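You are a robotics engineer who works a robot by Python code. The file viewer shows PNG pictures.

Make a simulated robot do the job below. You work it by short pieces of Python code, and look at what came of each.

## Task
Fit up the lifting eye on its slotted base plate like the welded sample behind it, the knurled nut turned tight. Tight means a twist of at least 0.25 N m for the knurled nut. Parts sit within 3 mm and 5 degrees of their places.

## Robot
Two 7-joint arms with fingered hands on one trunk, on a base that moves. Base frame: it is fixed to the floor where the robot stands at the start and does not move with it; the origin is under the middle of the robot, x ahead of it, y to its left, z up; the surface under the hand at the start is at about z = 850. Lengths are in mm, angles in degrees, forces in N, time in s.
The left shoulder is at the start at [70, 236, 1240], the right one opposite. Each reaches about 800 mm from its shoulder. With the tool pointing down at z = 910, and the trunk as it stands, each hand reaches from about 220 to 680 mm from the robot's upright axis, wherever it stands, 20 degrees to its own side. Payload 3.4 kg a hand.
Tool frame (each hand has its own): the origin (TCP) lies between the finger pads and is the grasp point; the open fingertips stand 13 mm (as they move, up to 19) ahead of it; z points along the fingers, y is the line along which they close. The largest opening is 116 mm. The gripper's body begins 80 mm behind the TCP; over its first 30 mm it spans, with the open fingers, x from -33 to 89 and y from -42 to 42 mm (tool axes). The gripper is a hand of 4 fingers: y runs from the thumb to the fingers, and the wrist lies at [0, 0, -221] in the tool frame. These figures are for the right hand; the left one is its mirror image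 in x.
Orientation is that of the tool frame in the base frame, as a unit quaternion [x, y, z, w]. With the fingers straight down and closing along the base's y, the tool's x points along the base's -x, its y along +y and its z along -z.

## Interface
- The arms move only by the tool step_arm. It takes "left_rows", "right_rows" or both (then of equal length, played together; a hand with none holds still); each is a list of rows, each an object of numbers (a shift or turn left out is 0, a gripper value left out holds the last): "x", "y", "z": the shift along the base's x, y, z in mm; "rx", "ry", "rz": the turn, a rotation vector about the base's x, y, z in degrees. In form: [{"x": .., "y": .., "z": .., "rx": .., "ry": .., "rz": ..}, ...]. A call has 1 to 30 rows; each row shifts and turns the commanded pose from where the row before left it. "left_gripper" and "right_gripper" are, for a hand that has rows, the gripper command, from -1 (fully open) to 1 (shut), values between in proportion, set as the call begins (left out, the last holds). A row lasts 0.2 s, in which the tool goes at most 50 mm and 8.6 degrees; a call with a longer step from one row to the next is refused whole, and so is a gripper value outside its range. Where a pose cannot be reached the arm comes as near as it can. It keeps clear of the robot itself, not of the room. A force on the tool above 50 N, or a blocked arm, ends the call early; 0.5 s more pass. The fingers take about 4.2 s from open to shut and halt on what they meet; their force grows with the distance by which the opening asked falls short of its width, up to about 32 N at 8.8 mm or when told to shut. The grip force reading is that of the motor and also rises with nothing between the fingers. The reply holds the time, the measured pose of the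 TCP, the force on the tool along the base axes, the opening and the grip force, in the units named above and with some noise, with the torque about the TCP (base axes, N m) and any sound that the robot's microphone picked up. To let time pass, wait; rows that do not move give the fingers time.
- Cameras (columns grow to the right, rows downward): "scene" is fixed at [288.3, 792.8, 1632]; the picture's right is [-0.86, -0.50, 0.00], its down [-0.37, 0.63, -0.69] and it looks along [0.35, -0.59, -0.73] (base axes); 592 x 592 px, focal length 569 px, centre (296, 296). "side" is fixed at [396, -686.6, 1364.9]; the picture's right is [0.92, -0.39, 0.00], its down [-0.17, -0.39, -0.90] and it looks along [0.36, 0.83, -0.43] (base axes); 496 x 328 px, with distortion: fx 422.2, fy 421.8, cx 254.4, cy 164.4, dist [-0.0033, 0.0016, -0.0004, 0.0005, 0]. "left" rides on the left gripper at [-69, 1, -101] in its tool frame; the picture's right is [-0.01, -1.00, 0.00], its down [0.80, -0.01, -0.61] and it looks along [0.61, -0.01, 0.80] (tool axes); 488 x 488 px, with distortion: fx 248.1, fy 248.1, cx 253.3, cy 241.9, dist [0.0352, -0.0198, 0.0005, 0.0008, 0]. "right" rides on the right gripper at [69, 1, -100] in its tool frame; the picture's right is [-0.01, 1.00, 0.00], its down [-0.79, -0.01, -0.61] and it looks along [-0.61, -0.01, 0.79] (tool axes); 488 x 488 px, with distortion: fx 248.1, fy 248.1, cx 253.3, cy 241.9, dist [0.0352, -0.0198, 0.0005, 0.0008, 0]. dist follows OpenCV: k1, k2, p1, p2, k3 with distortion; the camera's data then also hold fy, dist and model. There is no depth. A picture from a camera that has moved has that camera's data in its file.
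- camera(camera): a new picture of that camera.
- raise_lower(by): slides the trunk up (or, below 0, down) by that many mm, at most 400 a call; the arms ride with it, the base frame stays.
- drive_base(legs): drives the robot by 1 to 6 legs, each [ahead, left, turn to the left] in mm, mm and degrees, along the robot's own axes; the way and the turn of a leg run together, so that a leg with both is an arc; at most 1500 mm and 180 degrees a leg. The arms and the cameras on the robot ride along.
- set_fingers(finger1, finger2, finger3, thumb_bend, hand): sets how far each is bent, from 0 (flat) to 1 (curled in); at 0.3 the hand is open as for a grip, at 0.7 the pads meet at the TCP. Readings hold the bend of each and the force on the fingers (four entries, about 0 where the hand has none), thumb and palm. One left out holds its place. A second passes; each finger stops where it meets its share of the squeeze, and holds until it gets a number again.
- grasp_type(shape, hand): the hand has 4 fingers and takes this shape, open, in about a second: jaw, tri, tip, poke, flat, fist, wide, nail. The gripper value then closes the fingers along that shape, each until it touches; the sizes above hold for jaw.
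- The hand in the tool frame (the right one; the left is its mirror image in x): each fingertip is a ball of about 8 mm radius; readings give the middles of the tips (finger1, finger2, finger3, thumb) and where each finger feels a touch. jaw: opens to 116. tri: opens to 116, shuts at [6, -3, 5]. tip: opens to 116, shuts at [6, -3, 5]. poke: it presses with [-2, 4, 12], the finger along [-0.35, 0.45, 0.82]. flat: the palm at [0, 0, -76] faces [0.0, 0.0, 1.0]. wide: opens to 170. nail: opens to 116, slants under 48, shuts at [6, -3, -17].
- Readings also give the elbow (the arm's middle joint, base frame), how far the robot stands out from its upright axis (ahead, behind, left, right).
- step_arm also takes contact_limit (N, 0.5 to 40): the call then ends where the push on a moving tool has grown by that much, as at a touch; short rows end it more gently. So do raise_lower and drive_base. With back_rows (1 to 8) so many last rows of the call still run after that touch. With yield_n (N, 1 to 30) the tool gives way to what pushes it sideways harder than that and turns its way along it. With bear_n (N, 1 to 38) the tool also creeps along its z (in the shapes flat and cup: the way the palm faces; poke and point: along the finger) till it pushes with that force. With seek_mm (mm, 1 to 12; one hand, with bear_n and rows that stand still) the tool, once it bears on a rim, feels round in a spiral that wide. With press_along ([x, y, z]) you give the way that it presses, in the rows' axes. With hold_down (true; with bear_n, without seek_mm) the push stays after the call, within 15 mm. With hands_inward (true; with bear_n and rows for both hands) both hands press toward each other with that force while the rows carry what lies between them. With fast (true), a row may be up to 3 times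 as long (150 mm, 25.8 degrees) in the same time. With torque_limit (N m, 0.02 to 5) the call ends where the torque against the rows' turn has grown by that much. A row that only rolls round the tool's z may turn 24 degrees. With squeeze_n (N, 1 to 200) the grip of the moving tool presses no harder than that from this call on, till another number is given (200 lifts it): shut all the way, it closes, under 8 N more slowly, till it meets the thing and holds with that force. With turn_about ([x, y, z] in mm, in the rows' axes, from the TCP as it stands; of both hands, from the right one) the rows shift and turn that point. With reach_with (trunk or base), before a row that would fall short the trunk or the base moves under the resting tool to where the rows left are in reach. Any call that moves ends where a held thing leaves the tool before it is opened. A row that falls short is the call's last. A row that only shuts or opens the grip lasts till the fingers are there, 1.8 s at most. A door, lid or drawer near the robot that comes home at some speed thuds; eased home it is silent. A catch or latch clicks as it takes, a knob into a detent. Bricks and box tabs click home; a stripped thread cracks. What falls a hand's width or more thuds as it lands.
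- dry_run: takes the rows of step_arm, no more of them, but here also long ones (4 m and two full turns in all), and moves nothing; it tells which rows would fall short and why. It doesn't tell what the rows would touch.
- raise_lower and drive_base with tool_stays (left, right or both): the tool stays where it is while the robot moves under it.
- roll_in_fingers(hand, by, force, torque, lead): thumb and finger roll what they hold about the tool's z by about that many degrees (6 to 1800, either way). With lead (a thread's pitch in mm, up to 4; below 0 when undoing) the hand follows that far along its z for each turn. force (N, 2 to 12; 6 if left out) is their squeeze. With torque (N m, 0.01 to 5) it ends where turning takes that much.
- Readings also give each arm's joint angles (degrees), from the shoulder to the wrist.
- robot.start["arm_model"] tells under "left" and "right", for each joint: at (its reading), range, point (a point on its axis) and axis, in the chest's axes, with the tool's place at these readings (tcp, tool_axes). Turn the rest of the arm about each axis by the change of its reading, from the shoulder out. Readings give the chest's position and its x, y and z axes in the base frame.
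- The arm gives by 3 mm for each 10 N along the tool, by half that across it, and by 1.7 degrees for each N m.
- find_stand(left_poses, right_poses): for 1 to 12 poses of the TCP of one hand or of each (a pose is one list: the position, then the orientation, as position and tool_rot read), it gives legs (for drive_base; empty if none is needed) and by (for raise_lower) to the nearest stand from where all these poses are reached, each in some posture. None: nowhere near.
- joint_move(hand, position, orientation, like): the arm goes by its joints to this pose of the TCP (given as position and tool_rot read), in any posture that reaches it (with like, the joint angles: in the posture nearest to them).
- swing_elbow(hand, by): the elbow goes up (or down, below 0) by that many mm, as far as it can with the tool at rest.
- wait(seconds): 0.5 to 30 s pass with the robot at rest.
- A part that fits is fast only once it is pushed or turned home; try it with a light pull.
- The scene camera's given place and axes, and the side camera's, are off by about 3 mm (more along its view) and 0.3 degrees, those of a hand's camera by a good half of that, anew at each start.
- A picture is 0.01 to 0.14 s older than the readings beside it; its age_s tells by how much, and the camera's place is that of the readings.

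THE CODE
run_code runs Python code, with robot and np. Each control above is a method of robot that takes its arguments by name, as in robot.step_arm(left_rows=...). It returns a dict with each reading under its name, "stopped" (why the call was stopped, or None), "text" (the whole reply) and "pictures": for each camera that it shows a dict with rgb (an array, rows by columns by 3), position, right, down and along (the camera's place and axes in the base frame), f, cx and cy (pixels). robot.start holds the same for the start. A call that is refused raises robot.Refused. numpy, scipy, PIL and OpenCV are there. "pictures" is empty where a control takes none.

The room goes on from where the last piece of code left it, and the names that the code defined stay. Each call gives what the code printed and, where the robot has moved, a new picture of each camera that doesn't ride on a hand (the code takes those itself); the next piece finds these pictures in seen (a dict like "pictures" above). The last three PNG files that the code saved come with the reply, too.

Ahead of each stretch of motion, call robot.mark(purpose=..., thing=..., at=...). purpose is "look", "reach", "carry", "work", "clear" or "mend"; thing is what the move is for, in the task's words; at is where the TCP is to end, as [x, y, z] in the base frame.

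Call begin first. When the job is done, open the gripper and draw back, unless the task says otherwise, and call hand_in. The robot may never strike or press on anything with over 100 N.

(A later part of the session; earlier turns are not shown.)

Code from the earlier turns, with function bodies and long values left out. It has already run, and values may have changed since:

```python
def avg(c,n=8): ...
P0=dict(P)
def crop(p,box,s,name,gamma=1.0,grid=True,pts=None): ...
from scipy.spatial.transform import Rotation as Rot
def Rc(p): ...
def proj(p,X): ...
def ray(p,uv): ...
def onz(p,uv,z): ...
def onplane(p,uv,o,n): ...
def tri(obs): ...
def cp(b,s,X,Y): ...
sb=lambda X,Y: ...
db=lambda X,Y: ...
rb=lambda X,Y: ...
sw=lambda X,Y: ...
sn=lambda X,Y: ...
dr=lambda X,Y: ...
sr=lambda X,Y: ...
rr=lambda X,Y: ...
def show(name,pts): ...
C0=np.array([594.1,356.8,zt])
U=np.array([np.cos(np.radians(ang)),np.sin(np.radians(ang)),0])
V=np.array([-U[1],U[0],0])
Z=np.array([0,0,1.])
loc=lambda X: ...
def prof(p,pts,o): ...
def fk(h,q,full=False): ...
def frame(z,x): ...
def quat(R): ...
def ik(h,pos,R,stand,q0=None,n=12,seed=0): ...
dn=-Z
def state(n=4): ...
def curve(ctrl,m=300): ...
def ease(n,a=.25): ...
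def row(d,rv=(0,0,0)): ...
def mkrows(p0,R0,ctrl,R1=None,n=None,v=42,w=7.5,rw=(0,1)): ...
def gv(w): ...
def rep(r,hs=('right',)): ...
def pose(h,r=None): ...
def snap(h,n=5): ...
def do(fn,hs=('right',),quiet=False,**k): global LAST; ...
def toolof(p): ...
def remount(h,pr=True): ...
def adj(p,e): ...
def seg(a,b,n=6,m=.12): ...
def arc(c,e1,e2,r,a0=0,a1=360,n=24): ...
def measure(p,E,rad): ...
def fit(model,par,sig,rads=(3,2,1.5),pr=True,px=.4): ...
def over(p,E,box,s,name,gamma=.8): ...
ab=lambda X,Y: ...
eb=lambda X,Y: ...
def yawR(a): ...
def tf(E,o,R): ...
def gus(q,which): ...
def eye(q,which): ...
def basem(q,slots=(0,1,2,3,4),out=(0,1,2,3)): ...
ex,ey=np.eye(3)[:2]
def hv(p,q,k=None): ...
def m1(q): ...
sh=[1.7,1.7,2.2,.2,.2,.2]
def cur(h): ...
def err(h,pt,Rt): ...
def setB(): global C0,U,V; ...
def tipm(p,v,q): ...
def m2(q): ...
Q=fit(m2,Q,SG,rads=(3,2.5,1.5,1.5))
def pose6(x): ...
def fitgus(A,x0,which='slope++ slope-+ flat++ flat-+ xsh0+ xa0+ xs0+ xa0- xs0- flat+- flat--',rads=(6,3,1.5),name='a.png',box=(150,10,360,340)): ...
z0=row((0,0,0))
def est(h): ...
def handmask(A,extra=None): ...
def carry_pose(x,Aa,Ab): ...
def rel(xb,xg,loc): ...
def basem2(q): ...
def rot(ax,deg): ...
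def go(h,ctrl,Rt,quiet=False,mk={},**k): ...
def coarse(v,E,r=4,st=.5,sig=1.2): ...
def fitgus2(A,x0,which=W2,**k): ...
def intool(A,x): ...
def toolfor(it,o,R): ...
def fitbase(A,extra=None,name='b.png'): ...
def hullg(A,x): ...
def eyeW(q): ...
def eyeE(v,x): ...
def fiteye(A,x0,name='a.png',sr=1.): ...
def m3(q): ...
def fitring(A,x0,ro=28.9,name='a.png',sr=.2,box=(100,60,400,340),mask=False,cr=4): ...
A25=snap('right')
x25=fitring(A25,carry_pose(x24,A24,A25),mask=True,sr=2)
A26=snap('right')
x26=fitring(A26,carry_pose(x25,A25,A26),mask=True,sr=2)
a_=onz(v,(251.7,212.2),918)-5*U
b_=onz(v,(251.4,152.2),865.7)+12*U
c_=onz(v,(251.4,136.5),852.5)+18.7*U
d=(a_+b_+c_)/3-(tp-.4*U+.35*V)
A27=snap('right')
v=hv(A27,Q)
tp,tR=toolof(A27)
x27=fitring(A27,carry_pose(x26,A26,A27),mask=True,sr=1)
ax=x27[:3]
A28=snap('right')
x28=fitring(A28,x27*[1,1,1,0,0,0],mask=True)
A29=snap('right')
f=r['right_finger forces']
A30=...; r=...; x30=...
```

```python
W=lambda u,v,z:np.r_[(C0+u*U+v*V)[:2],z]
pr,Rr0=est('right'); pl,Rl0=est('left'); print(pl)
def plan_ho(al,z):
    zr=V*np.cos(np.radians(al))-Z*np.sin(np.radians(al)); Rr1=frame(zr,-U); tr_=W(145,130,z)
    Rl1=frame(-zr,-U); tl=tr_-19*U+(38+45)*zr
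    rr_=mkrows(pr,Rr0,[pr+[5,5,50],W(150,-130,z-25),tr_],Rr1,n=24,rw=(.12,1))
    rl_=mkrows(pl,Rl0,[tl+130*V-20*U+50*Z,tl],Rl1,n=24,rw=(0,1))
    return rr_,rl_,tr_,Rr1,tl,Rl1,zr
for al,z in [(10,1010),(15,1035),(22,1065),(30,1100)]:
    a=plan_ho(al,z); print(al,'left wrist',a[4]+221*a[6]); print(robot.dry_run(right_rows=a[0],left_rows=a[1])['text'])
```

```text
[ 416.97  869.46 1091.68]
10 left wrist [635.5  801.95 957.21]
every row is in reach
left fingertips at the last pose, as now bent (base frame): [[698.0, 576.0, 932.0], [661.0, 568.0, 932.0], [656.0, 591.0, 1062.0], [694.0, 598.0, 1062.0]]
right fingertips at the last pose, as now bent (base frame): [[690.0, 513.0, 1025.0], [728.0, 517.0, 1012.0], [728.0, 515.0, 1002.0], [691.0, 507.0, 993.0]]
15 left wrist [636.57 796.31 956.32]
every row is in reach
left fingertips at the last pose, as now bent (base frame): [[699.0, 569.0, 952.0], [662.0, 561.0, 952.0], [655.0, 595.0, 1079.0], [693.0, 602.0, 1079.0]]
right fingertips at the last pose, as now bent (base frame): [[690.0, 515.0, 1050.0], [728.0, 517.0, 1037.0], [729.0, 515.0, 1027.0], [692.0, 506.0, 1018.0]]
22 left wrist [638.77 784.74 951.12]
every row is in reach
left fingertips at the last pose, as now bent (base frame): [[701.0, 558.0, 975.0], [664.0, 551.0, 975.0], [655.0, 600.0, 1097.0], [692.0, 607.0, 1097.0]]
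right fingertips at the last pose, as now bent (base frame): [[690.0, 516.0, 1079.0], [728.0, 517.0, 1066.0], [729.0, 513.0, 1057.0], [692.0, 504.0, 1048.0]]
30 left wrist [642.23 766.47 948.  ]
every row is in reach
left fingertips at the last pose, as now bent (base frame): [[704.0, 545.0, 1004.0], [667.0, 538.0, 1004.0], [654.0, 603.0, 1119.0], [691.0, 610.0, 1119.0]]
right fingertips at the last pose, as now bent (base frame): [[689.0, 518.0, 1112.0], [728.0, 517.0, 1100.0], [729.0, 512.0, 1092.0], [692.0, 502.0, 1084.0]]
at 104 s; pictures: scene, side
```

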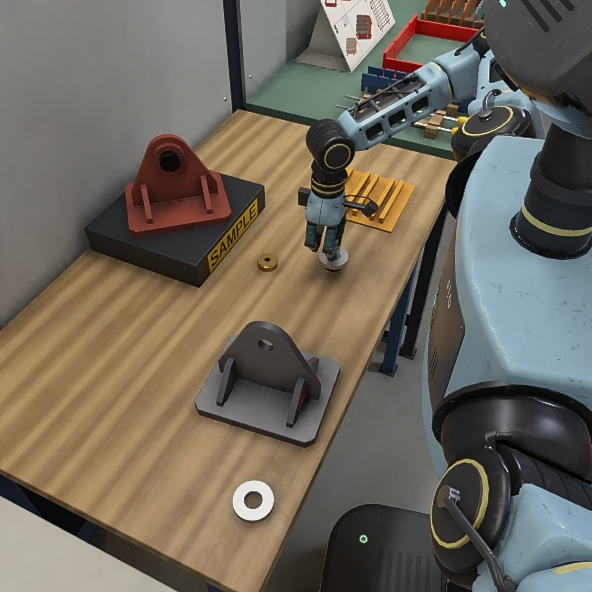

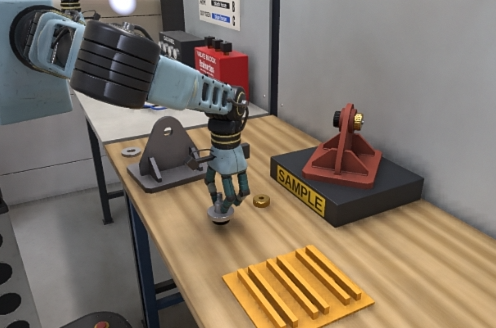

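```python
rr_,rl_,tr_,Rr1,tl,Rl1,zr=plan_ho(15,1040)
robot.mark(purpose='carry',thing='pin with the first ring, head first to the left hand',at=tr_.tolist())
r=do('step_arm',hs=('left','right'),right_rows=rr_,left_rows=rl_,left_gripper=gv(42))
A31=snap('right'); L1=snap('left'); remount('left'); remount('right',False)
x31=fitring(A31,carry_pose(x30,A30,A31),mask=True,sr=2,name='a.png')
crop(L1,(0,0,488,400),2,'b.png',.8)
print(est('left')[0]-tl,est('right')[0]-tr_)
```

```text
time_s: 110.0
left_position: [676.4, 586.2, 1018.9]
left_tool_rot: [0.06, -0.607, 0.789, -0.074]
left_wrist_force: [0.3, -0.2, -1.2]
left_ft_torque: [-0.02, -0.03, -0.03]
left_gripper_width: 42.1
left_finger_force: 0.1
left_shape: jaw
left_bend: [0.56, 0.56, 0.56, 0.56]
left_finger forces: [0.1, 0.0, 0.0, 0.0, 0.0, 0.0]
left_fingertips: [[-19.3, 29.0, 3.8], [18.8, 29.3, 3.9], [19.0, -28.9, 4.0], [-18.5, -29.6, 5.5]]
left_joint angles: [29.2, 23.3, -23.7, 60.0, -44.1, 91.9, -97.4]
left_elbow: [340.8, 725.6, 1029.0]
right_position: [710.7, 509.3, 1039.0]
right_tool_rot: [-0.073, 0.793, 0.602, -0.059]
right_wrist_force: [0.2, -0.2, -3.9]
right_ft_torque: [-0.06, -0.09, 0.01]
right_gripper_width: 14.2
right_finger_force: 20.1
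right_shape: jaw
right_bend: [0.64, 0.72, 0.71, 0.63]
right_finger forces: [17.5, 0.0, 0.1, 0.0, 21.6, 0.0]
right_fingertips: [[18.9, 16.7, 3.6], [-18.9, 2.7, 2.1], [-18.8, -7.8, 2.9], [17.8, -16.9, 4.2]]
right_touch: [[18.7, 11.8, 4.2], -, -, [18.1, -11.6, 3.8]]
right_joint angles: [54.4, 43.6, -68.9, 96.5, 131.0, -36.5, -71.5]
right_elbow: [604.6, 33.8, 1122.2]
left joints allow a turn about the tool's z of: [80.0, -290.0]
right joints allow a turn about the tool's z of: [260.0, -110.0]
robot x, y, heading: [238.8, 341.1, 17.7]
chest position: [241.9, 341.2, 1240.0]
[[ -68.3    -0.74 -101.14]
 [ -67.93    0.4  -100.35]] [ -68.7     0.61 -100.91] [[-0.04 -0.05  0.02]
 [ 0.04  0.05 -0.02]]
median res px 0.017606512933128083
  x [ 689.4   521.28 1034.39   72.35   10.64   -1.93] +- [0.07 0.31 0.11 0.69 2.05 2.53]
  ri 12.69 +- 0.08
in tool [18.9  -1.4  14.96] axis [3.49 1.33]
[-0.37 -0.67  0.6 ] [ 0.66 -1.19 -0.68]
at 110 s; pictures: scene, side, a.png, b.png
```

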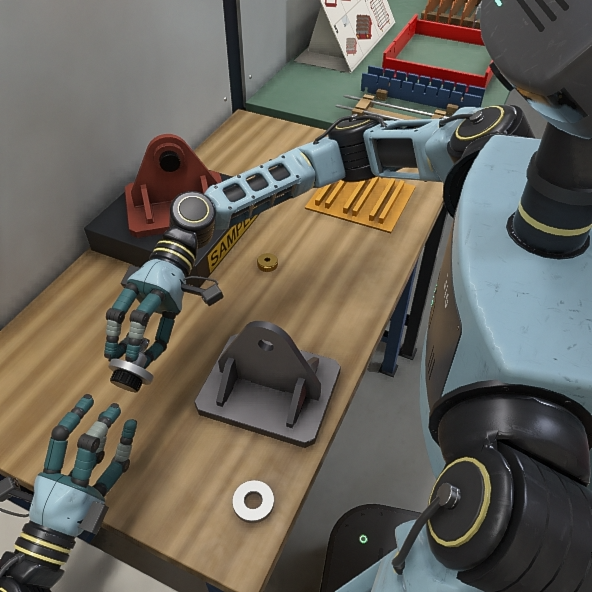

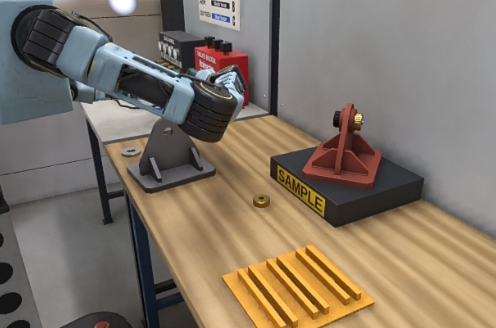

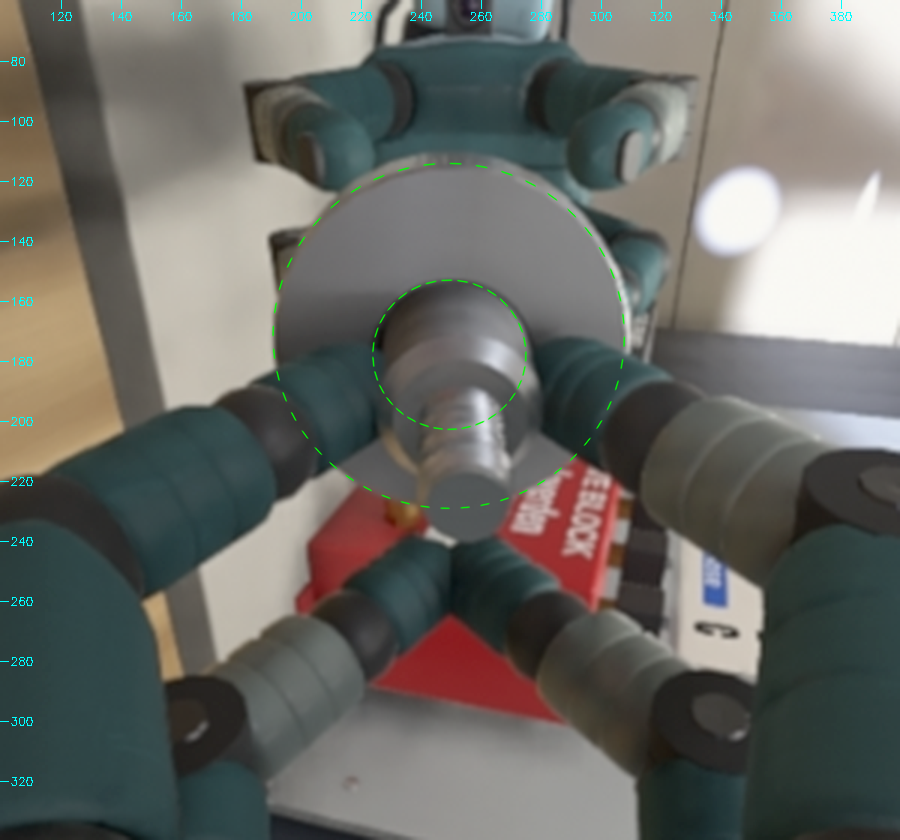

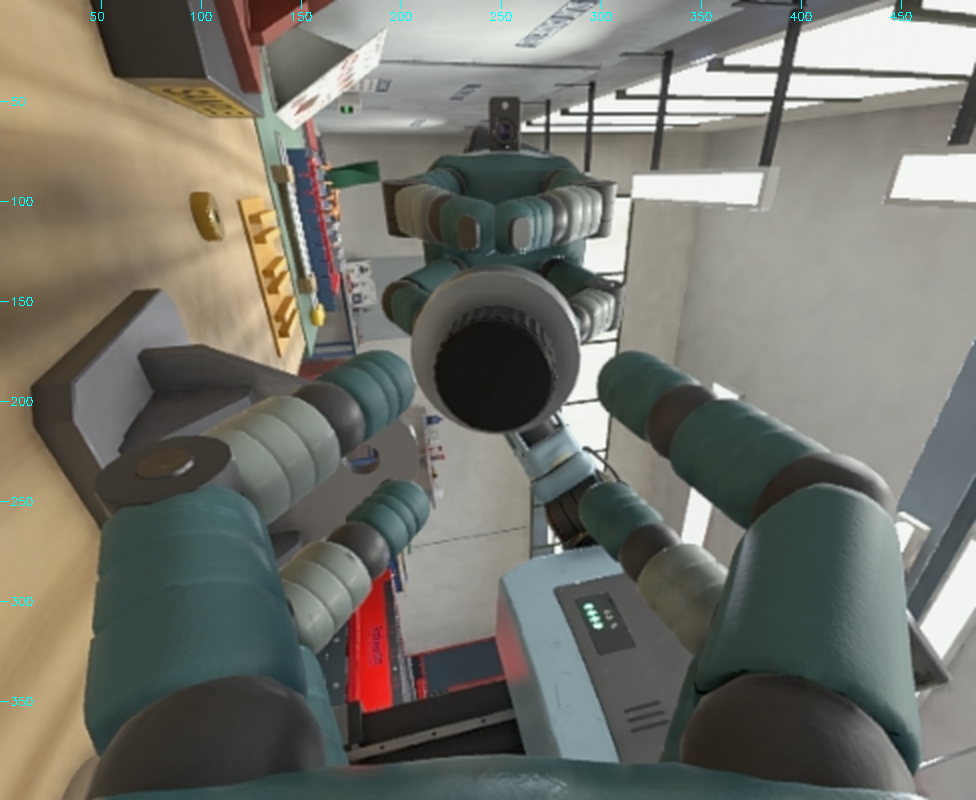

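```python
P0['left']['tips']=np.array(robot.start['left_fingertips'])
def idealtips(A):
    t=A['tips']; A['tips']=np.c_[np.sign(t[:,0])*19,t[:,1],np.full(4,t[:,2].mean())]
idealtips(L1); idealtips(P0['left'])
mt=lambda q:[(hv(A,q,k),tipm(A,hv(A,q),q)) for A,k in[(L1,'t1'),(P0['left'],'t2')]]
q=dict(eleft=np.zeros(6),t1=np.zeros(6),t2=np.zeros(6),tr=7.53); T=coarse(*mt(q)[0]); q['eleft'][:3]=-Rc(L1)@T; print(q['eleft'])
q=fit(mt,q,dict(eleft=sh,t1=[.25,.25,.25,.01,.01,.01],t2=[.25,.25,.25,.01,.01,.01]),rads=(3,2,1.5),px=1.); Q['eleft']=q['eleft']
over(*mt(q)[0],(170,150,340,290),6,'a.png')
def pinx(A,o,ax):
    tp,tR=toolof(A); R=frame(tR@np.array(ax,float),tR[:,0]); return tp+tR@np.array(o,float),R
o0,R0=pinx(A31,[19.3,-1.5,40],[0,.02,-1]); v=hv(L1,Q)
def pinL(q): return tf(np.vstack([arc([0,0,0],ex,ey,q['hr'],-80,80,20),arc([0,0,15.5],ex,ey,28.9,-85,85,24),arc([0,0,q['rt']],ex,ey,28.9,100,260,24),arc([0,0,15.5],ex,ey,28.9,130,230,12),arc([0,0,15],ex,ey,18.7,100,260,20)]),o0+q['d'],Rot.from_rotvec(q['r'],degrees=True).as_matrix()@R0)
q=dict(d=np.zeros(3),r=np.zeros(3),hr=18.2,rt=25.); q['d']+=coarse(v,pinL(q))
q=fit(lambda q:[(v,pinL(q))],q,dict(d=3,r=1,hr=.5,rt=.5)); over(v,pinL(q),(190,120,310,230),8,'b.png',.6)
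tp,tR=toolof(L1); print('head face in left tool',tR.T@(o0+q['d']-tp),'by kinematics',tR.T@(o0-tp),'axis',np.degrees(tR.T@Rot.from_rotvec(q['r'],degrees=True).as_matrix()@R0[:,2]))
pl,Rl=est('left');pr,Rr_=est('right'); print(Rl.T@(pr+Rr_@[19.3,-1.5,40]-pl)); print(Rl)
```

```text
[ 1.  -0.5 -4.   0.   0.   0. ]
median res px 0.4368519541858146
  eleft [ 1.04 -0.81 -4.66 -0.02 -0.06  0.04] +- [0.52 0.59 0.72 0.18 0.18 0.11]
  t1 [-0.2   0.37 -0.08 -0.   -0.    0.  ] +- [0.24 0.45 0.26 0.01 0.01 0.01]
  t2 [ 0.2  -0.41  3.34  0.    0.    0.  ] +- [0.24 0.46 0.79 0.01 0.01 0.01]
median res px 0.2805076514285257
  d [ 1.7   2.13 -1.5 ] +- [0.12 0.37 0.2 ]
  r [-0.35  0.04  0.31] +- [0.5  0.96 0.51]
  hr 18.86 +- 0.16
  rt 24.46 +- 0.48
head face in left tool [-3.03  3.72 40.33] by kinematics [-0.95  2.73 42.43] axis [-0.26 -2.17 57.25]
[-0.37  3.09 43.42]
[[-0.98  0.04  0.18]
 [-0.19 -0.25 -0.95]
 [ 0.   -0.97  0.26]]
at 110 s; pictures: a.png, b.png
```

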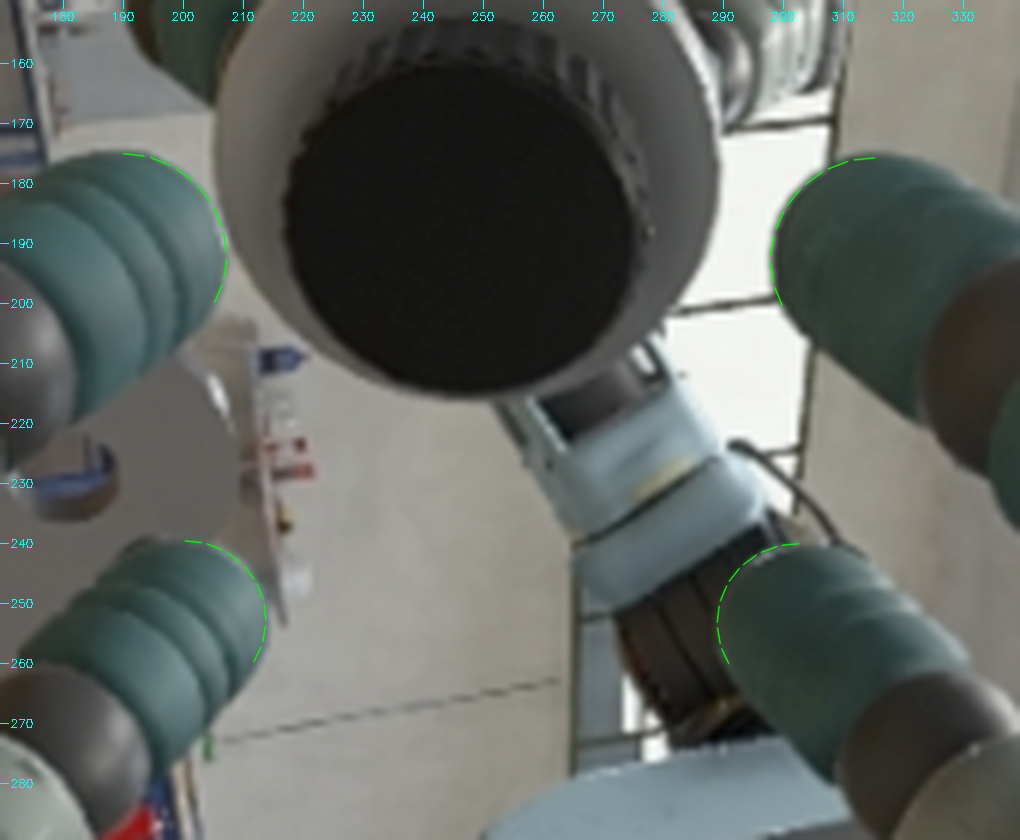

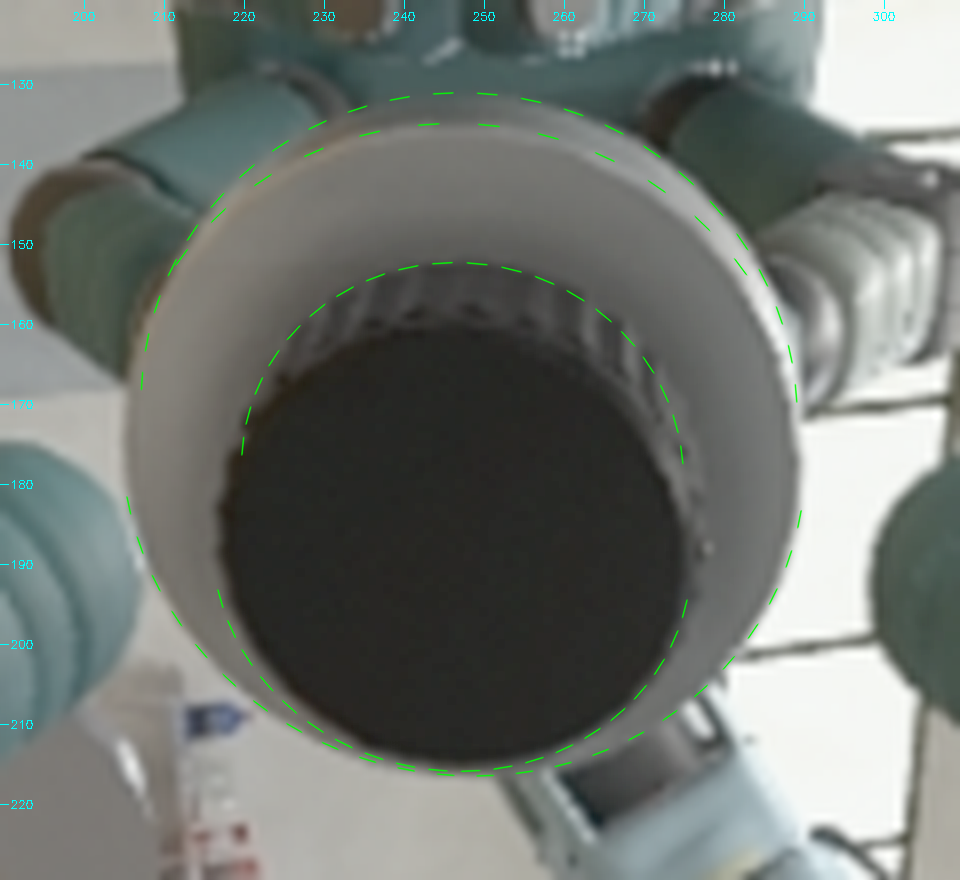

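```python
Q['eleft']=np.array([1.04,-.81,-2.3,0,0,0])
pl,Rl=est('left'); d=Rl@[-1,3.5,43]
robot.mark(purpose='reach',thing="pin's head, with the left hand",at=(pl+d).tolist())
rows=mkrows(pl,Rl,[pl+Rl@[-1,3.5,18],pl+d],rot(Rl[:,0],1.6)@Rl,n=5)
r=do('step_arm',hs=('left',),left_rows=rows,left_gripper=gv(34))
L2=snap('left'); A32=snap('right'); v=hv(L2,Q)
o0,R0=pinx(A32,[19.3,-1.5,40],[0,.02,-1]); handmask(L2); v=hv(L2,Q)
q=dict(d=np.zeros(3),r=np.zeros(3),hr=18.7,rt=25.); q['d']+=coarse(v,pinL(q))
q=fit(lambda q:[(v,pinL(q))],q,dict(d=3,r=1,hr=.5,rt=.5)); over(v,pinL(q),(170,130,340,290),6,'a.png',.6)
tp,tR=toolof(L2); print('head face in left tool',tR.T@(o0+q['d']-tp),'by kinematics',tR.T@(o0-tp),'axis',np.degrees(tR.T@Rot.from_rotvec(q['r'],degrees=True).as_matrix()@R0[:,2]))
crop(avg('scene',6),(70,330,180,440),9,'b.png',.7)
```

```text
time_s: 111.6
left_position: [685.2, 545.4, 1026.1]
left_tool_rot: [0.055, -0.595, 0.798, -0.075]
left_wrist_force: [0.6, -0.9, 0.4]
left_ft_torque: [0.02, 0.01, 0.01]
left_gripper_width: 33.6
left_finger_force: 0.0
left_shape: jaw
left_bend: [0.59, 0.59, 0.59, 0.59]
left_finger forces: [0.0, 0.0, 0.1, 0.0, 0.1, 0.0]
left_fingertips: [[-18.6, 24.8, 4.1], [18.6, 25.4, 4.2], [18.8, -24.6, 4.0], [-18.5, -25.0, 5.1]]
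left_joint angles: [27.9, 19.8, -25.0, 63.7, -44.9, 87.1, -97.3]
left_elbow: [345.3, 705.3, 1022.2]
left joints allow a turn about the tool's z of: [80.0, -300.0]
robot x, y, heading: [238.8, 341.1, 17.7]
chest position: [241.9, 341.0, 1240.0]
median res px 0.06377600916650768
  d [ 1.97 -0.21 -0.83] +- [0.12 0.33 0.15]
  r [ 0.07 -0.25 -1.07] +- [0.4  0.99 0.69]
  hr 18.69 +- 0.13
  rt 25.43 +- 0.62
head face in left tool [-0.98 -0.11  0.61] by kinematics [ 0.91 -1.06  0.29] axis [ 0.88 -0.22 57.29]
at 112 s; pictures: scene, side, a.png, b.png
```

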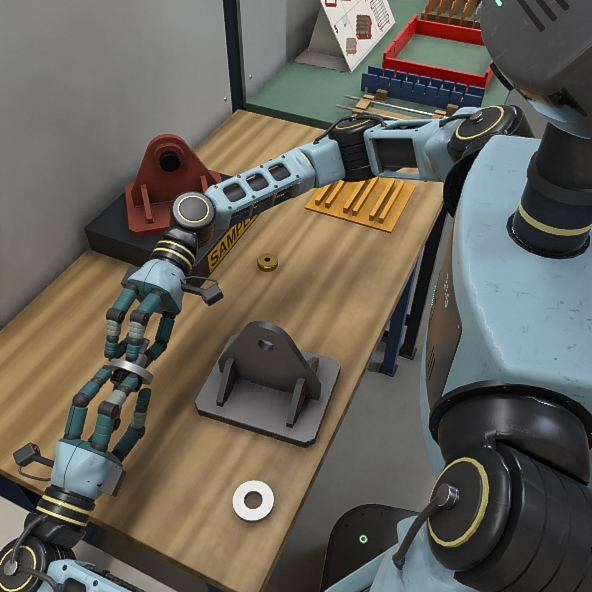

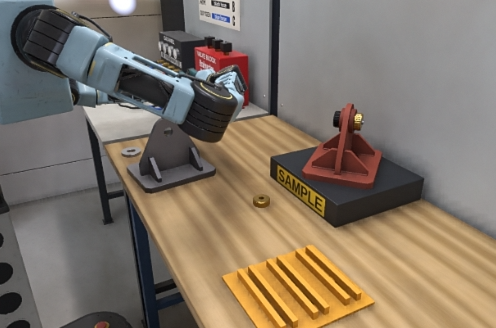

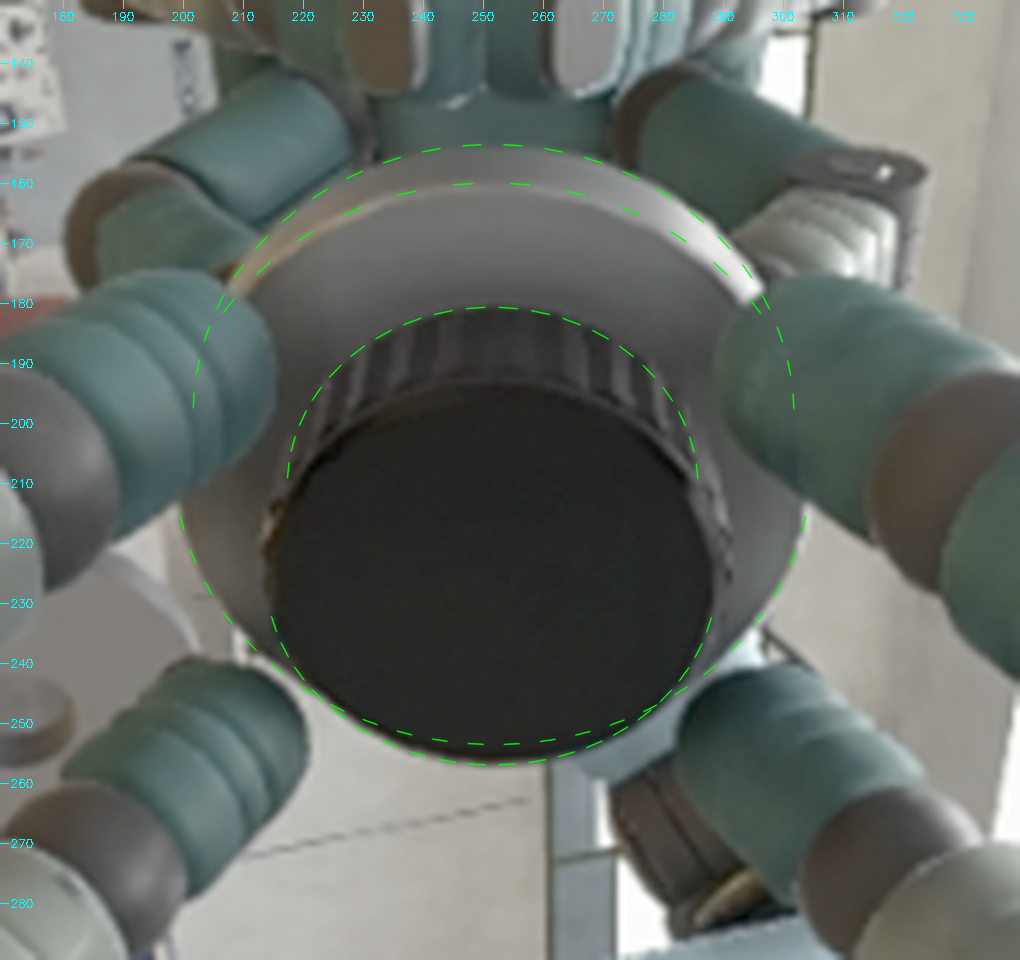

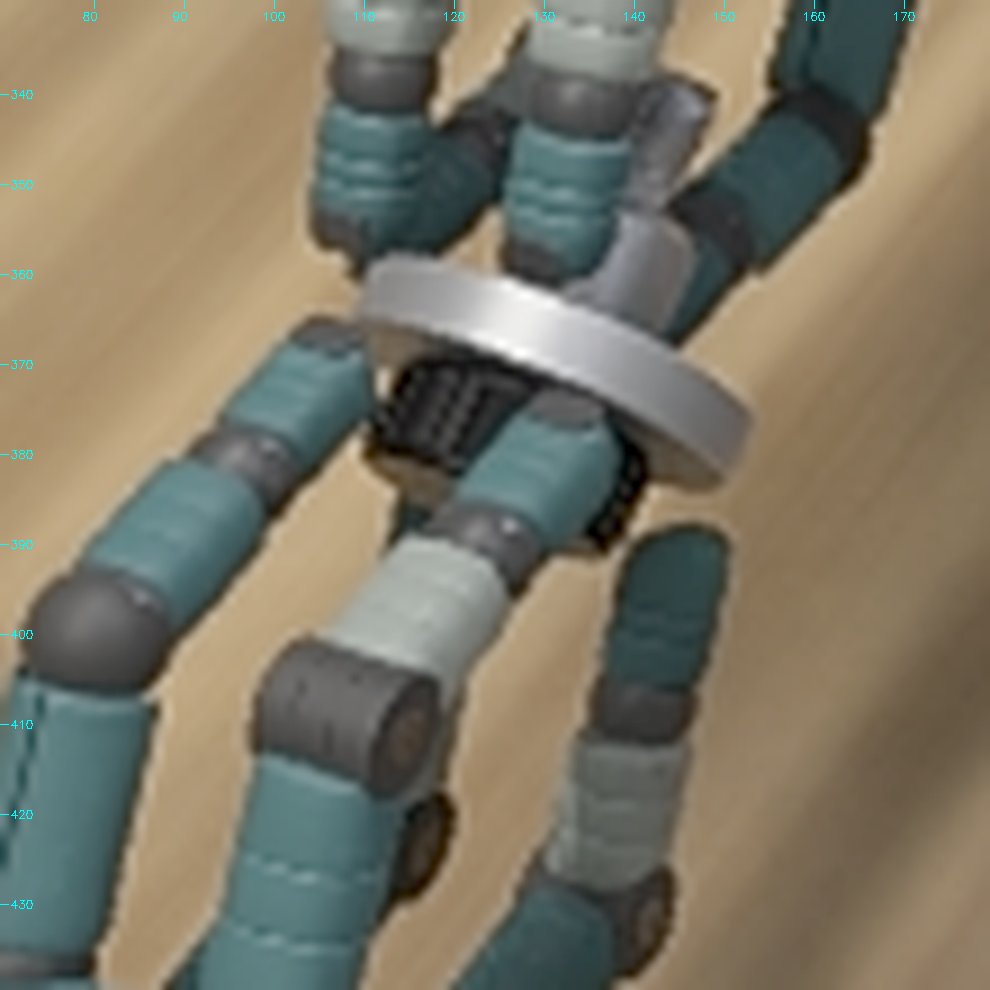

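```python
pl,Rl=est('left')
r=do('step_arm',hs=('left','right'),left_rows=[row(Rl@[-.4,-.2,2.4])]+[z0]*6,left_gripper=1,squeeze_n=22)
L3=snap('left'); crop(L3,(170,130,340,290),6,'a.png',.6); crop(avg('scene',6),(70,330,180,440),9,'b.png',.7)
```

```text
time_s: 113.6
left_position: [686.2, 542.2, 1028.2]
left_tool_rot: [0.054, -0.596, 0.798, -0.076]
left_wrist_force: [0.4, -1.3, 0.4]
left_mean force: [-0.18, -0.57, 0.3]
left_ft_torque: [0.04, -0.03, -0.03]
left_gripper_width: 17.3
left_finger_force: 21.4
left_shape: jaw
left_bend: [0.67, 0.65, 0.65, 0.65]
left_finger forces: [20.7, 21.6, 21.2, 0.1, 18.1, 0.0]
left_fingertips: [[-19.1, 13.9, 2.9], [19.0, 14.9, 3.9], [18.2, -15.9, 3.8], [-20.2, -11.7, 2.8]]
left_touch: [[-14.1, 11.1, 3.5], [15.4, 11.9, 3.8], [14.7, -13.0, 3.6], [-15.9, -8.7, 2.8]]
left_joint angles: [27.9, 19.6, -25.1, 64.1, -45.0, 86.7, -97.1]
left_elbow: [347.3, 709.4, 1018.5]
right_position: [710.7, 509.5, 1038.9]
right_tool_rot: [-0.072, 0.792, 0.603, -0.059]
right_wrist_force: [0.6, 0.9, -4.2]
right_mean force: [0.15, 0.57, -4.02]
right_ft_torque: [-0.06, -0.1, -0.04]
right_gripper_width: 14.3
right_finger_force: 20.9
right_shape: jaw
right_bend: [0.64, 0.72, 0.71, 0.63]
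right_finger forces: [17.3, 0.0, 0.0, 0.0, 21.0, 0.0]
right_fingertips: [[18.4, 15.8, 4.5], [-18.9, 2.7, 2.1], [-18.8, -7.8, 2.9], [18.9, -17.0, 3.2]]
right_touch: [[19.8, 11.9, 3.5], -, -, [18.3, -11.7, 3.9]]
right_joint angles: [54.4, 43.6, -69.0, 96.5, 130.9, -36.4, -71.4]
right_elbow: [604.6, 33.8, 1122.2]
left joints allow a turn about the tool's z of: [80.0, -300.0]
robot x, y, heading: [238.8, 341.1, 17.7]
chest position: [241.9, 341.0, 1240.0]
at 114 s; pictures: scene, side, a.png, b.png
```

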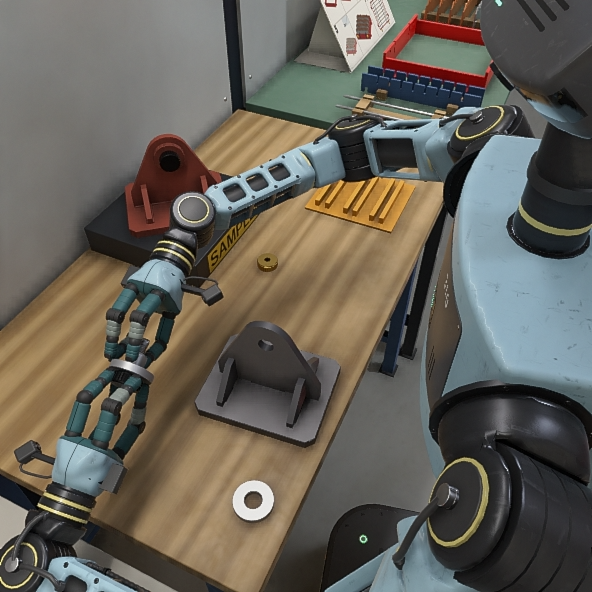

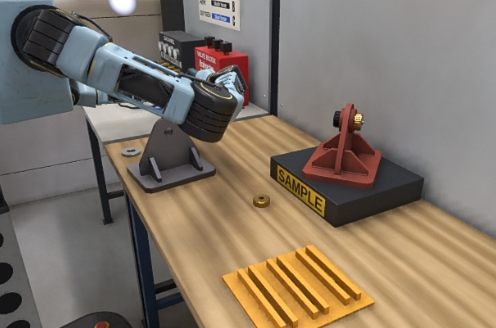

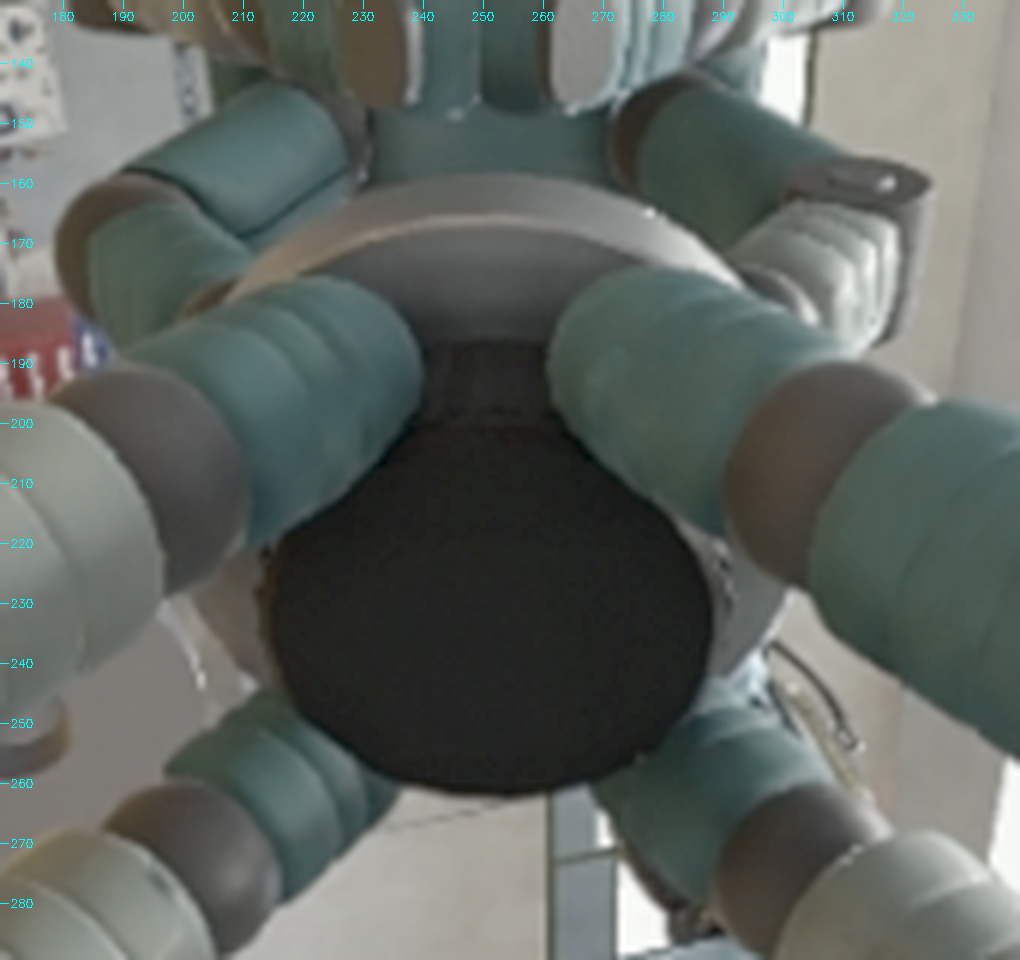

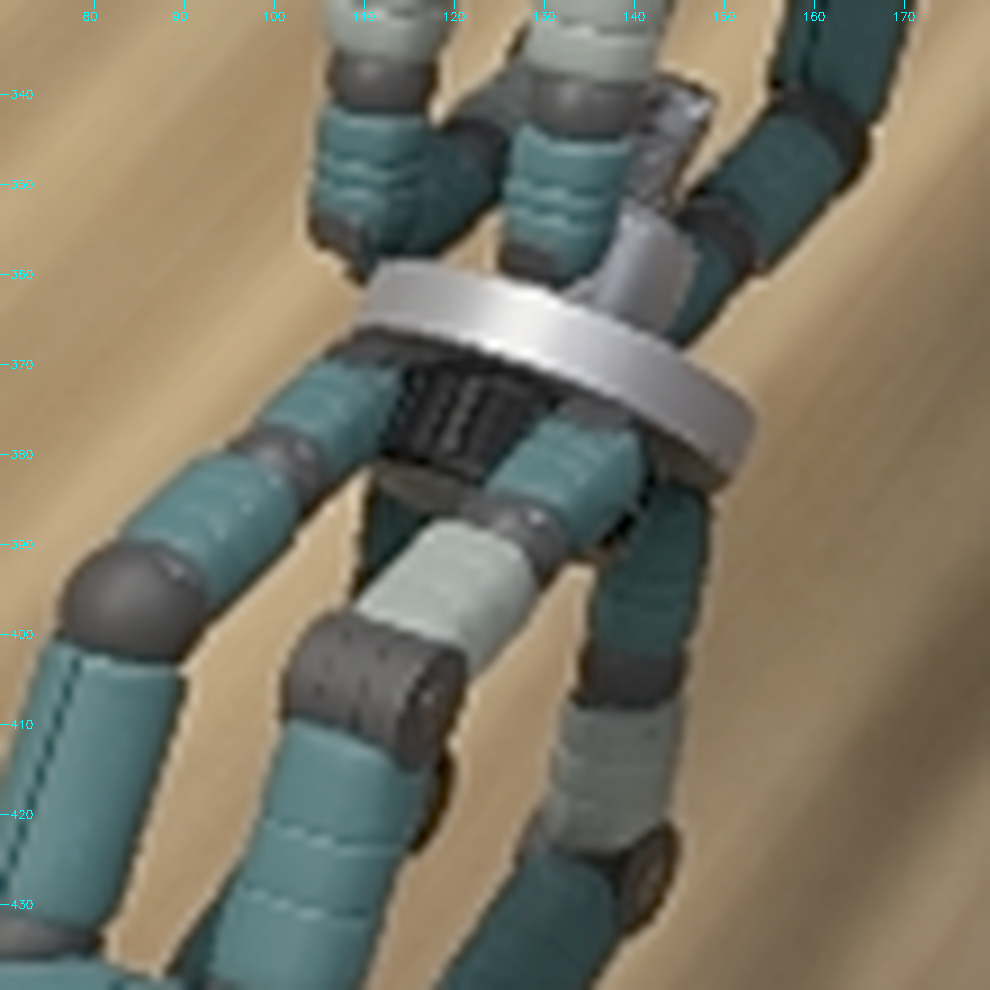

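```python
robot.mark(purpose='clear',thing='pin, now held by the left hand',at=(tr_-30*zr).tolist())
r=do('step_arm',hs=('left',),right_rows=[z0]*3,right_gripper=gv(58)); print(r['right_gripper_width'],r['right_finger forces'],r['right_wrist_force'])
L4=snap('left'); A33=snap('right'); crop(L4,(170,130,340,290),5,'a.png',.6); crop(A33,(170,100,340,260),5,'b.png',.6)
def spheres(h,p,R,w):
    s=1 if h=='right' else -1; y=w/2+8; L=[]
    for x in(19,-19):
        for sy in(1,-1):
            t=np.array([x,sy*y,4.5]);k=np.array([x,sy*(39+.42*y),-33]);b=np.array([x,sy*30,-76])
            L+=[np.r_[t+(k-t)*f,8+3*f] for f in np.linspace(0,1,5)]+[np.r_[k+(b-k)*f,12] for f in(.33,.66,1)]
    L+=[[0,0,-105,46],[0,0,-150,38],[0,0,-221,72],[s*72,0,-102,21],[s*50,0,-120,16],[-s*48,0,-105,22]]
    L=np.array(L,float); return np.c_[L[:,:3]@R.T+p,L[:,3]]
def cloud():
    E=[]
    for u in np.arange(-85,86,5):
        top=106+np.sqrt(1600-u*u) if abs(u)<35 else 31+(85-abs(u))*94/50
        E+=[W(u,v,867.6+z) for v in(-6,6) for z in np.linspace(0,top,int(top/6))]
    for u in(-63,-53,53,63): E+=[W(u,v,867.6+min(52.5,74.5-abs(v))) for v in np.arange(-66,67,4)]
    E+=[W(u,v,867.6) for u in np.arange(-100,101,8) for v in np.arange(-80,81,8)]
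    return np.array(E)
CL=cloud()
def play(p,R,rows):
    out=[]
    for w in rows:
        for k in range(2):
            p=p+np.array([w['x'],w['y'],w['z']])/2; R=Rot.from_rotvec(np.array([w['rx'],w['ry'],w['rz']])/2,degrees=True).as_matrix()@R; out.append((p,R))
    return out
from scipy.spatial.distance import cdist
def clear(h,rows,w,other=None):
    res=[]
    for i,(p,R) in enumerate(play(*est(h),rows)):
        s=spheres(h,p,R,w); o=other[i] if isinstance(other,list) else other
        res.append([(cdist(s[:,:3],CL).min(1)-s[:,3]).min(),(s[:,2]-s[:,3]).min()-852, 999 if o is None else (cdist(s[:,:3],o[:,:3])-s[:,3,None]-o[None,:,3]).min()])
    res=np.array(res); print(h,'work',res[1::2,0].round().astype(int),'\n bench',res[1::2,1].round().astype(int),'\n other',res[1::2,2].round().astype(int))
def pinsph(p,R): return np.vstack([np.c_[arc(p+R[:,2]*18.5,R[:,0],R[:,1],24.5,n=24)[:,:3],np.full(24,5.5)],[np.r_[p+R[:,2]*z,r_] for z,r_ in[(28,12),(36,12),(48,6),(55,6),(61,6)]]])
pl,Rl=est('left'); LS=np.vstack([spheres('left',pl,Rl,17),pinsph(pl,Rl)])
p,R=est('right'); r2=np.r_[Q['r2'],0]; ctrl=[p-32*zr-6*U,W(50,100,1048),W(-35,160,1005),r2+[0,0,945],r2+[0,0,900]]
rows=mkrows(p,R,ctrl,frame(dn,-U),rw=(.06,.8)); clear('right',rows,58,LS); print(robot.dry_run(right_rows=rows)['text'])
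```

```text
time_s: 115.9
left_position: [686.3, 542.3, 1026.6]
left_tool_rot: [0.055, -0.595, 0.798, -0.076]
left_wrist_force: [0.2, -0.7, 0.2]
left_mean force: [0.05, -0.29, -0.09]
left_ft_torque: [0.12, 0.01, 0.01]
left_gripper_width: 17.3
left_finger_force: 22.0
left_shape: jaw
left_bend: [0.67, 0.65, 0.65, 0.65]
left_finger forces: [21.8, 25.5, 22.0, 0.0, 20.7, 0.1]
left_fingertips: [[-19.1, 13.9, 2.9], [19.0, 14.9, 3.9], [19.4, -14.5, 4.0], [-19.5, -12.0, 3.0]]
left_touch: [[-13.8, 11.0, 3.4], [14.9, 12.1, 4.4], [14.2, -11.8, 4.1], [-16.8, -9.0, 2.5]]
left_joint angles: [27.9, 19.7, -25.1, 64.0, -45.1, 86.7, -97.1]
left_elbow: [347.3, 709.4, 1018.5]
right joints allow a turn about the tool's z of: [260.0, -110.0]
robot x, y, heading: [238.8, 341.1, 17.7]
chest position: [241.9, 341.0, 1240.0]
58.2 [0.0, 0.0, 0.0, 0.1, 0.0, 0.1] [0.3, -0.2, -0.5]
right work [ 61  59  58  61  48  37  34  40  51  64  77  91 102  87  76  70  66  65] 
 bench [133 135 139 146 153 154 152 149 144 138 129 117 100  78  59  46  38  35] 
 other [ 7 14 22 24 24 26 33 46 65 79 78 78 74 75 73 70 69 69]
every row is in reach
right fingertips at the last pose, as now bent (base frame): [[485.0, 562.0, 895.0], [523.0, 569.0, 895.0], [537.0, 496.0, 895.0], [499.0, 489.0, 895.0]]
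at 116 s; pictures: scene, side, a.png, b.png
```

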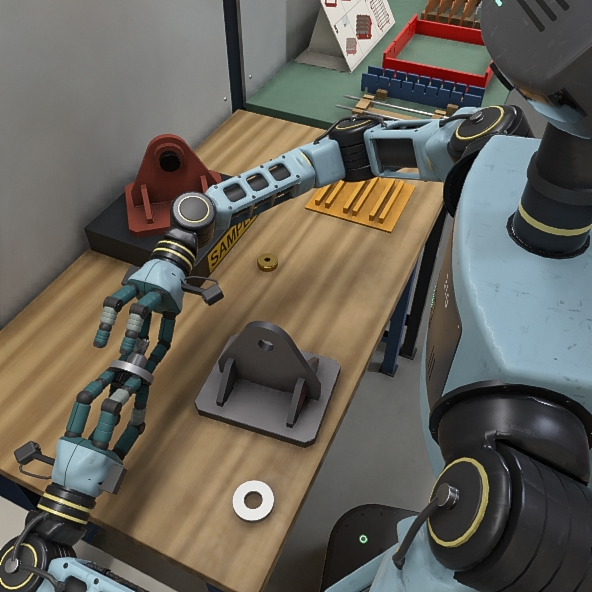

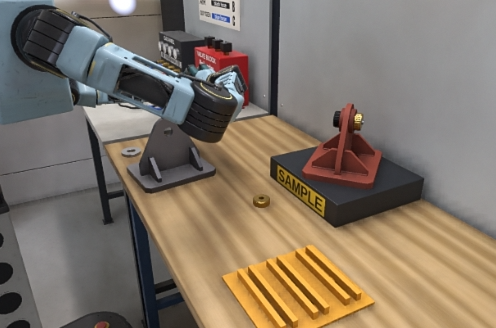

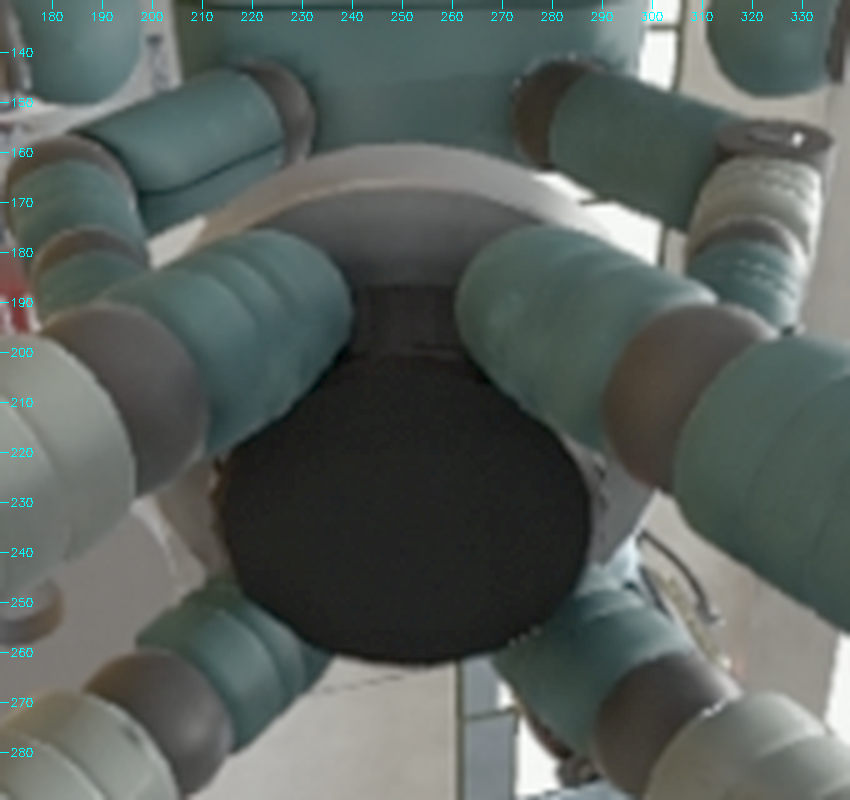

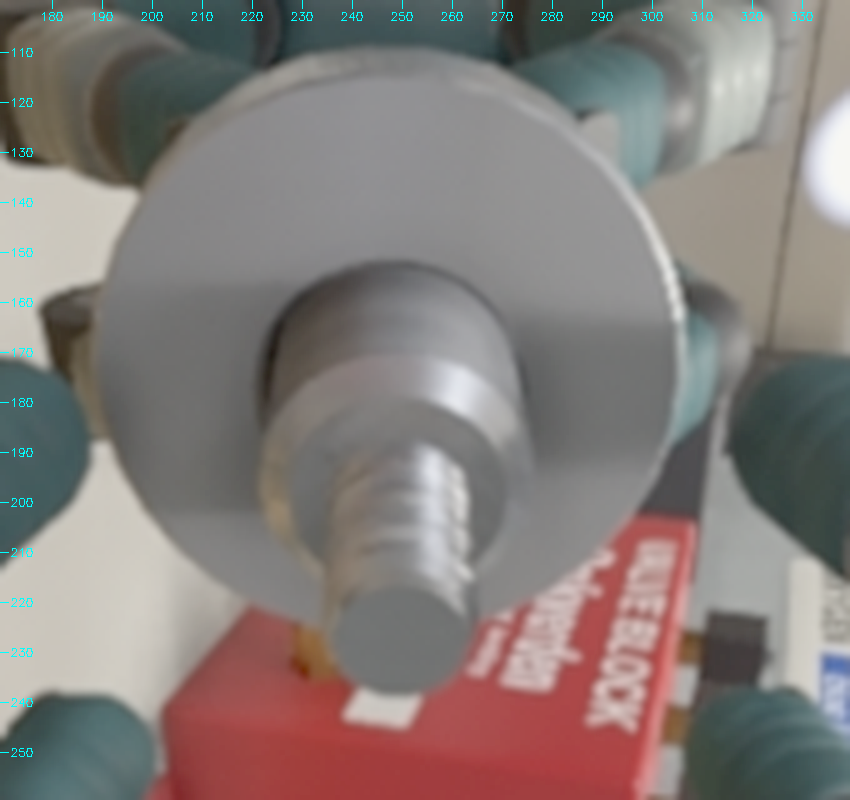

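```python
robot.mark(purpose='reach',thing='second ring (cheek washer)',at=[float(r2[0]),float(r2[1]),864])
r=do('step_arm',hs=('left','right'),right_rows=rows)
A34=snap('right'); x34=fitring(A34,np.r_[r2[:2],861,0,0,0]); tp,tR=toolof(A34); print(x34[:3]-tp)
el=np.array(r['right_elbow']); wr=tp+221*Z; print('forearm to work',cdist(el+(wr-el)*np.linspace(0,1,20)[:,None],CL).min(1).round())
S34=avg('scene',6); crop(S34,(70,330,180,440),9,'b.png',.7)
```

```text
time_s: 121.0
left_position: [684.5, 545.5, 1027.2]
left_tool_rot: [0.055, -0.595, 0.798, -0.076]
left_wrist_force: [0.2, -0.4, -0.3]
left_ft_torque: [0.08, 0.02, 0.01]
left_gripper_width: 17.3
left_finger_force: 21.9
left_shape: jaw
left_bend: [0.67, 0.65, 0.65, 0.65]
left_finger forces: [21.6, 26.7, 24.4, 0.0, 21.5, 0.1]
left_fingertips: [[-19.1, 13.9, 2.9], [19.0, 14.9, 3.9], [19.4, -14.5, 4.0], [-19.5, -12.0, 3.0]]
left_touch: [[-13.7, 11.7, 3.4], [15.0, 11.7, 4.3], [15.1, -11.7, 3.7], [-15.2, -9.3, 2.9]]
left_joint angles: [28.1, 20.0, -25.7, 64.2, -44.5, 86.4, -97.2]
left_elbow: [345.3, 711.0, 1020.0]
right_position: [512.0, 528.7, 899.7]
right_tool_rot: [-0.094, 0.996, 0.0, 0.001]
right_wrist_force: [-0.9, 0.5, 0.0]
right_ft_torque: [-0.02, 0.02, -0.03]
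right_gripper_width: 58.4
right_finger_force: 0.2
right_shape: jaw
right_bend: [0.5, 0.5, 0.5, 0.5]
right_finger forces: [0.1, 0.0, 0.1, 0.1, 0.0, 0.0]
right_fingertips: [[19.1, 37.4, 4.7], [-19.3, 37.0, 5.4], [-19.1, -36.9, 5.6], [18.8, -37.0, 5.1]]
right_joint angles: [86.7, -2.8, -107.7, 96.8, 84.1, -73.1, 18.1]
right_elbow: [625.6, 262.0, 1211.9]
right joints allow a turn about the tool's z of: [180.0, -190.0]
robot x, y, heading: [238.8, 341.1, 17.7]
chest position: [242.2, 342.0, 1238.6]
median res px 0.2808826857658459
  x [510.36 530.19 861.51   0.08  -0.01  -0.  ] +- [0.11 0.06 0.24 0.19 0.18 0.2 ]
  ri 12.84 +- 0.09
in tool [ 1.63  0.88 38.72] axis [-0.11 -0.04]
[ -1.68   0.6  -38.73]
forearm to work [220. 209. 199. 190. 182. 175. 170. 165. 161. 159. 158. 158. 161. 165. 170. 176. 184. 193. 202. 212.]
at 121 s; pictures: scene, side, a.png, b.png
```

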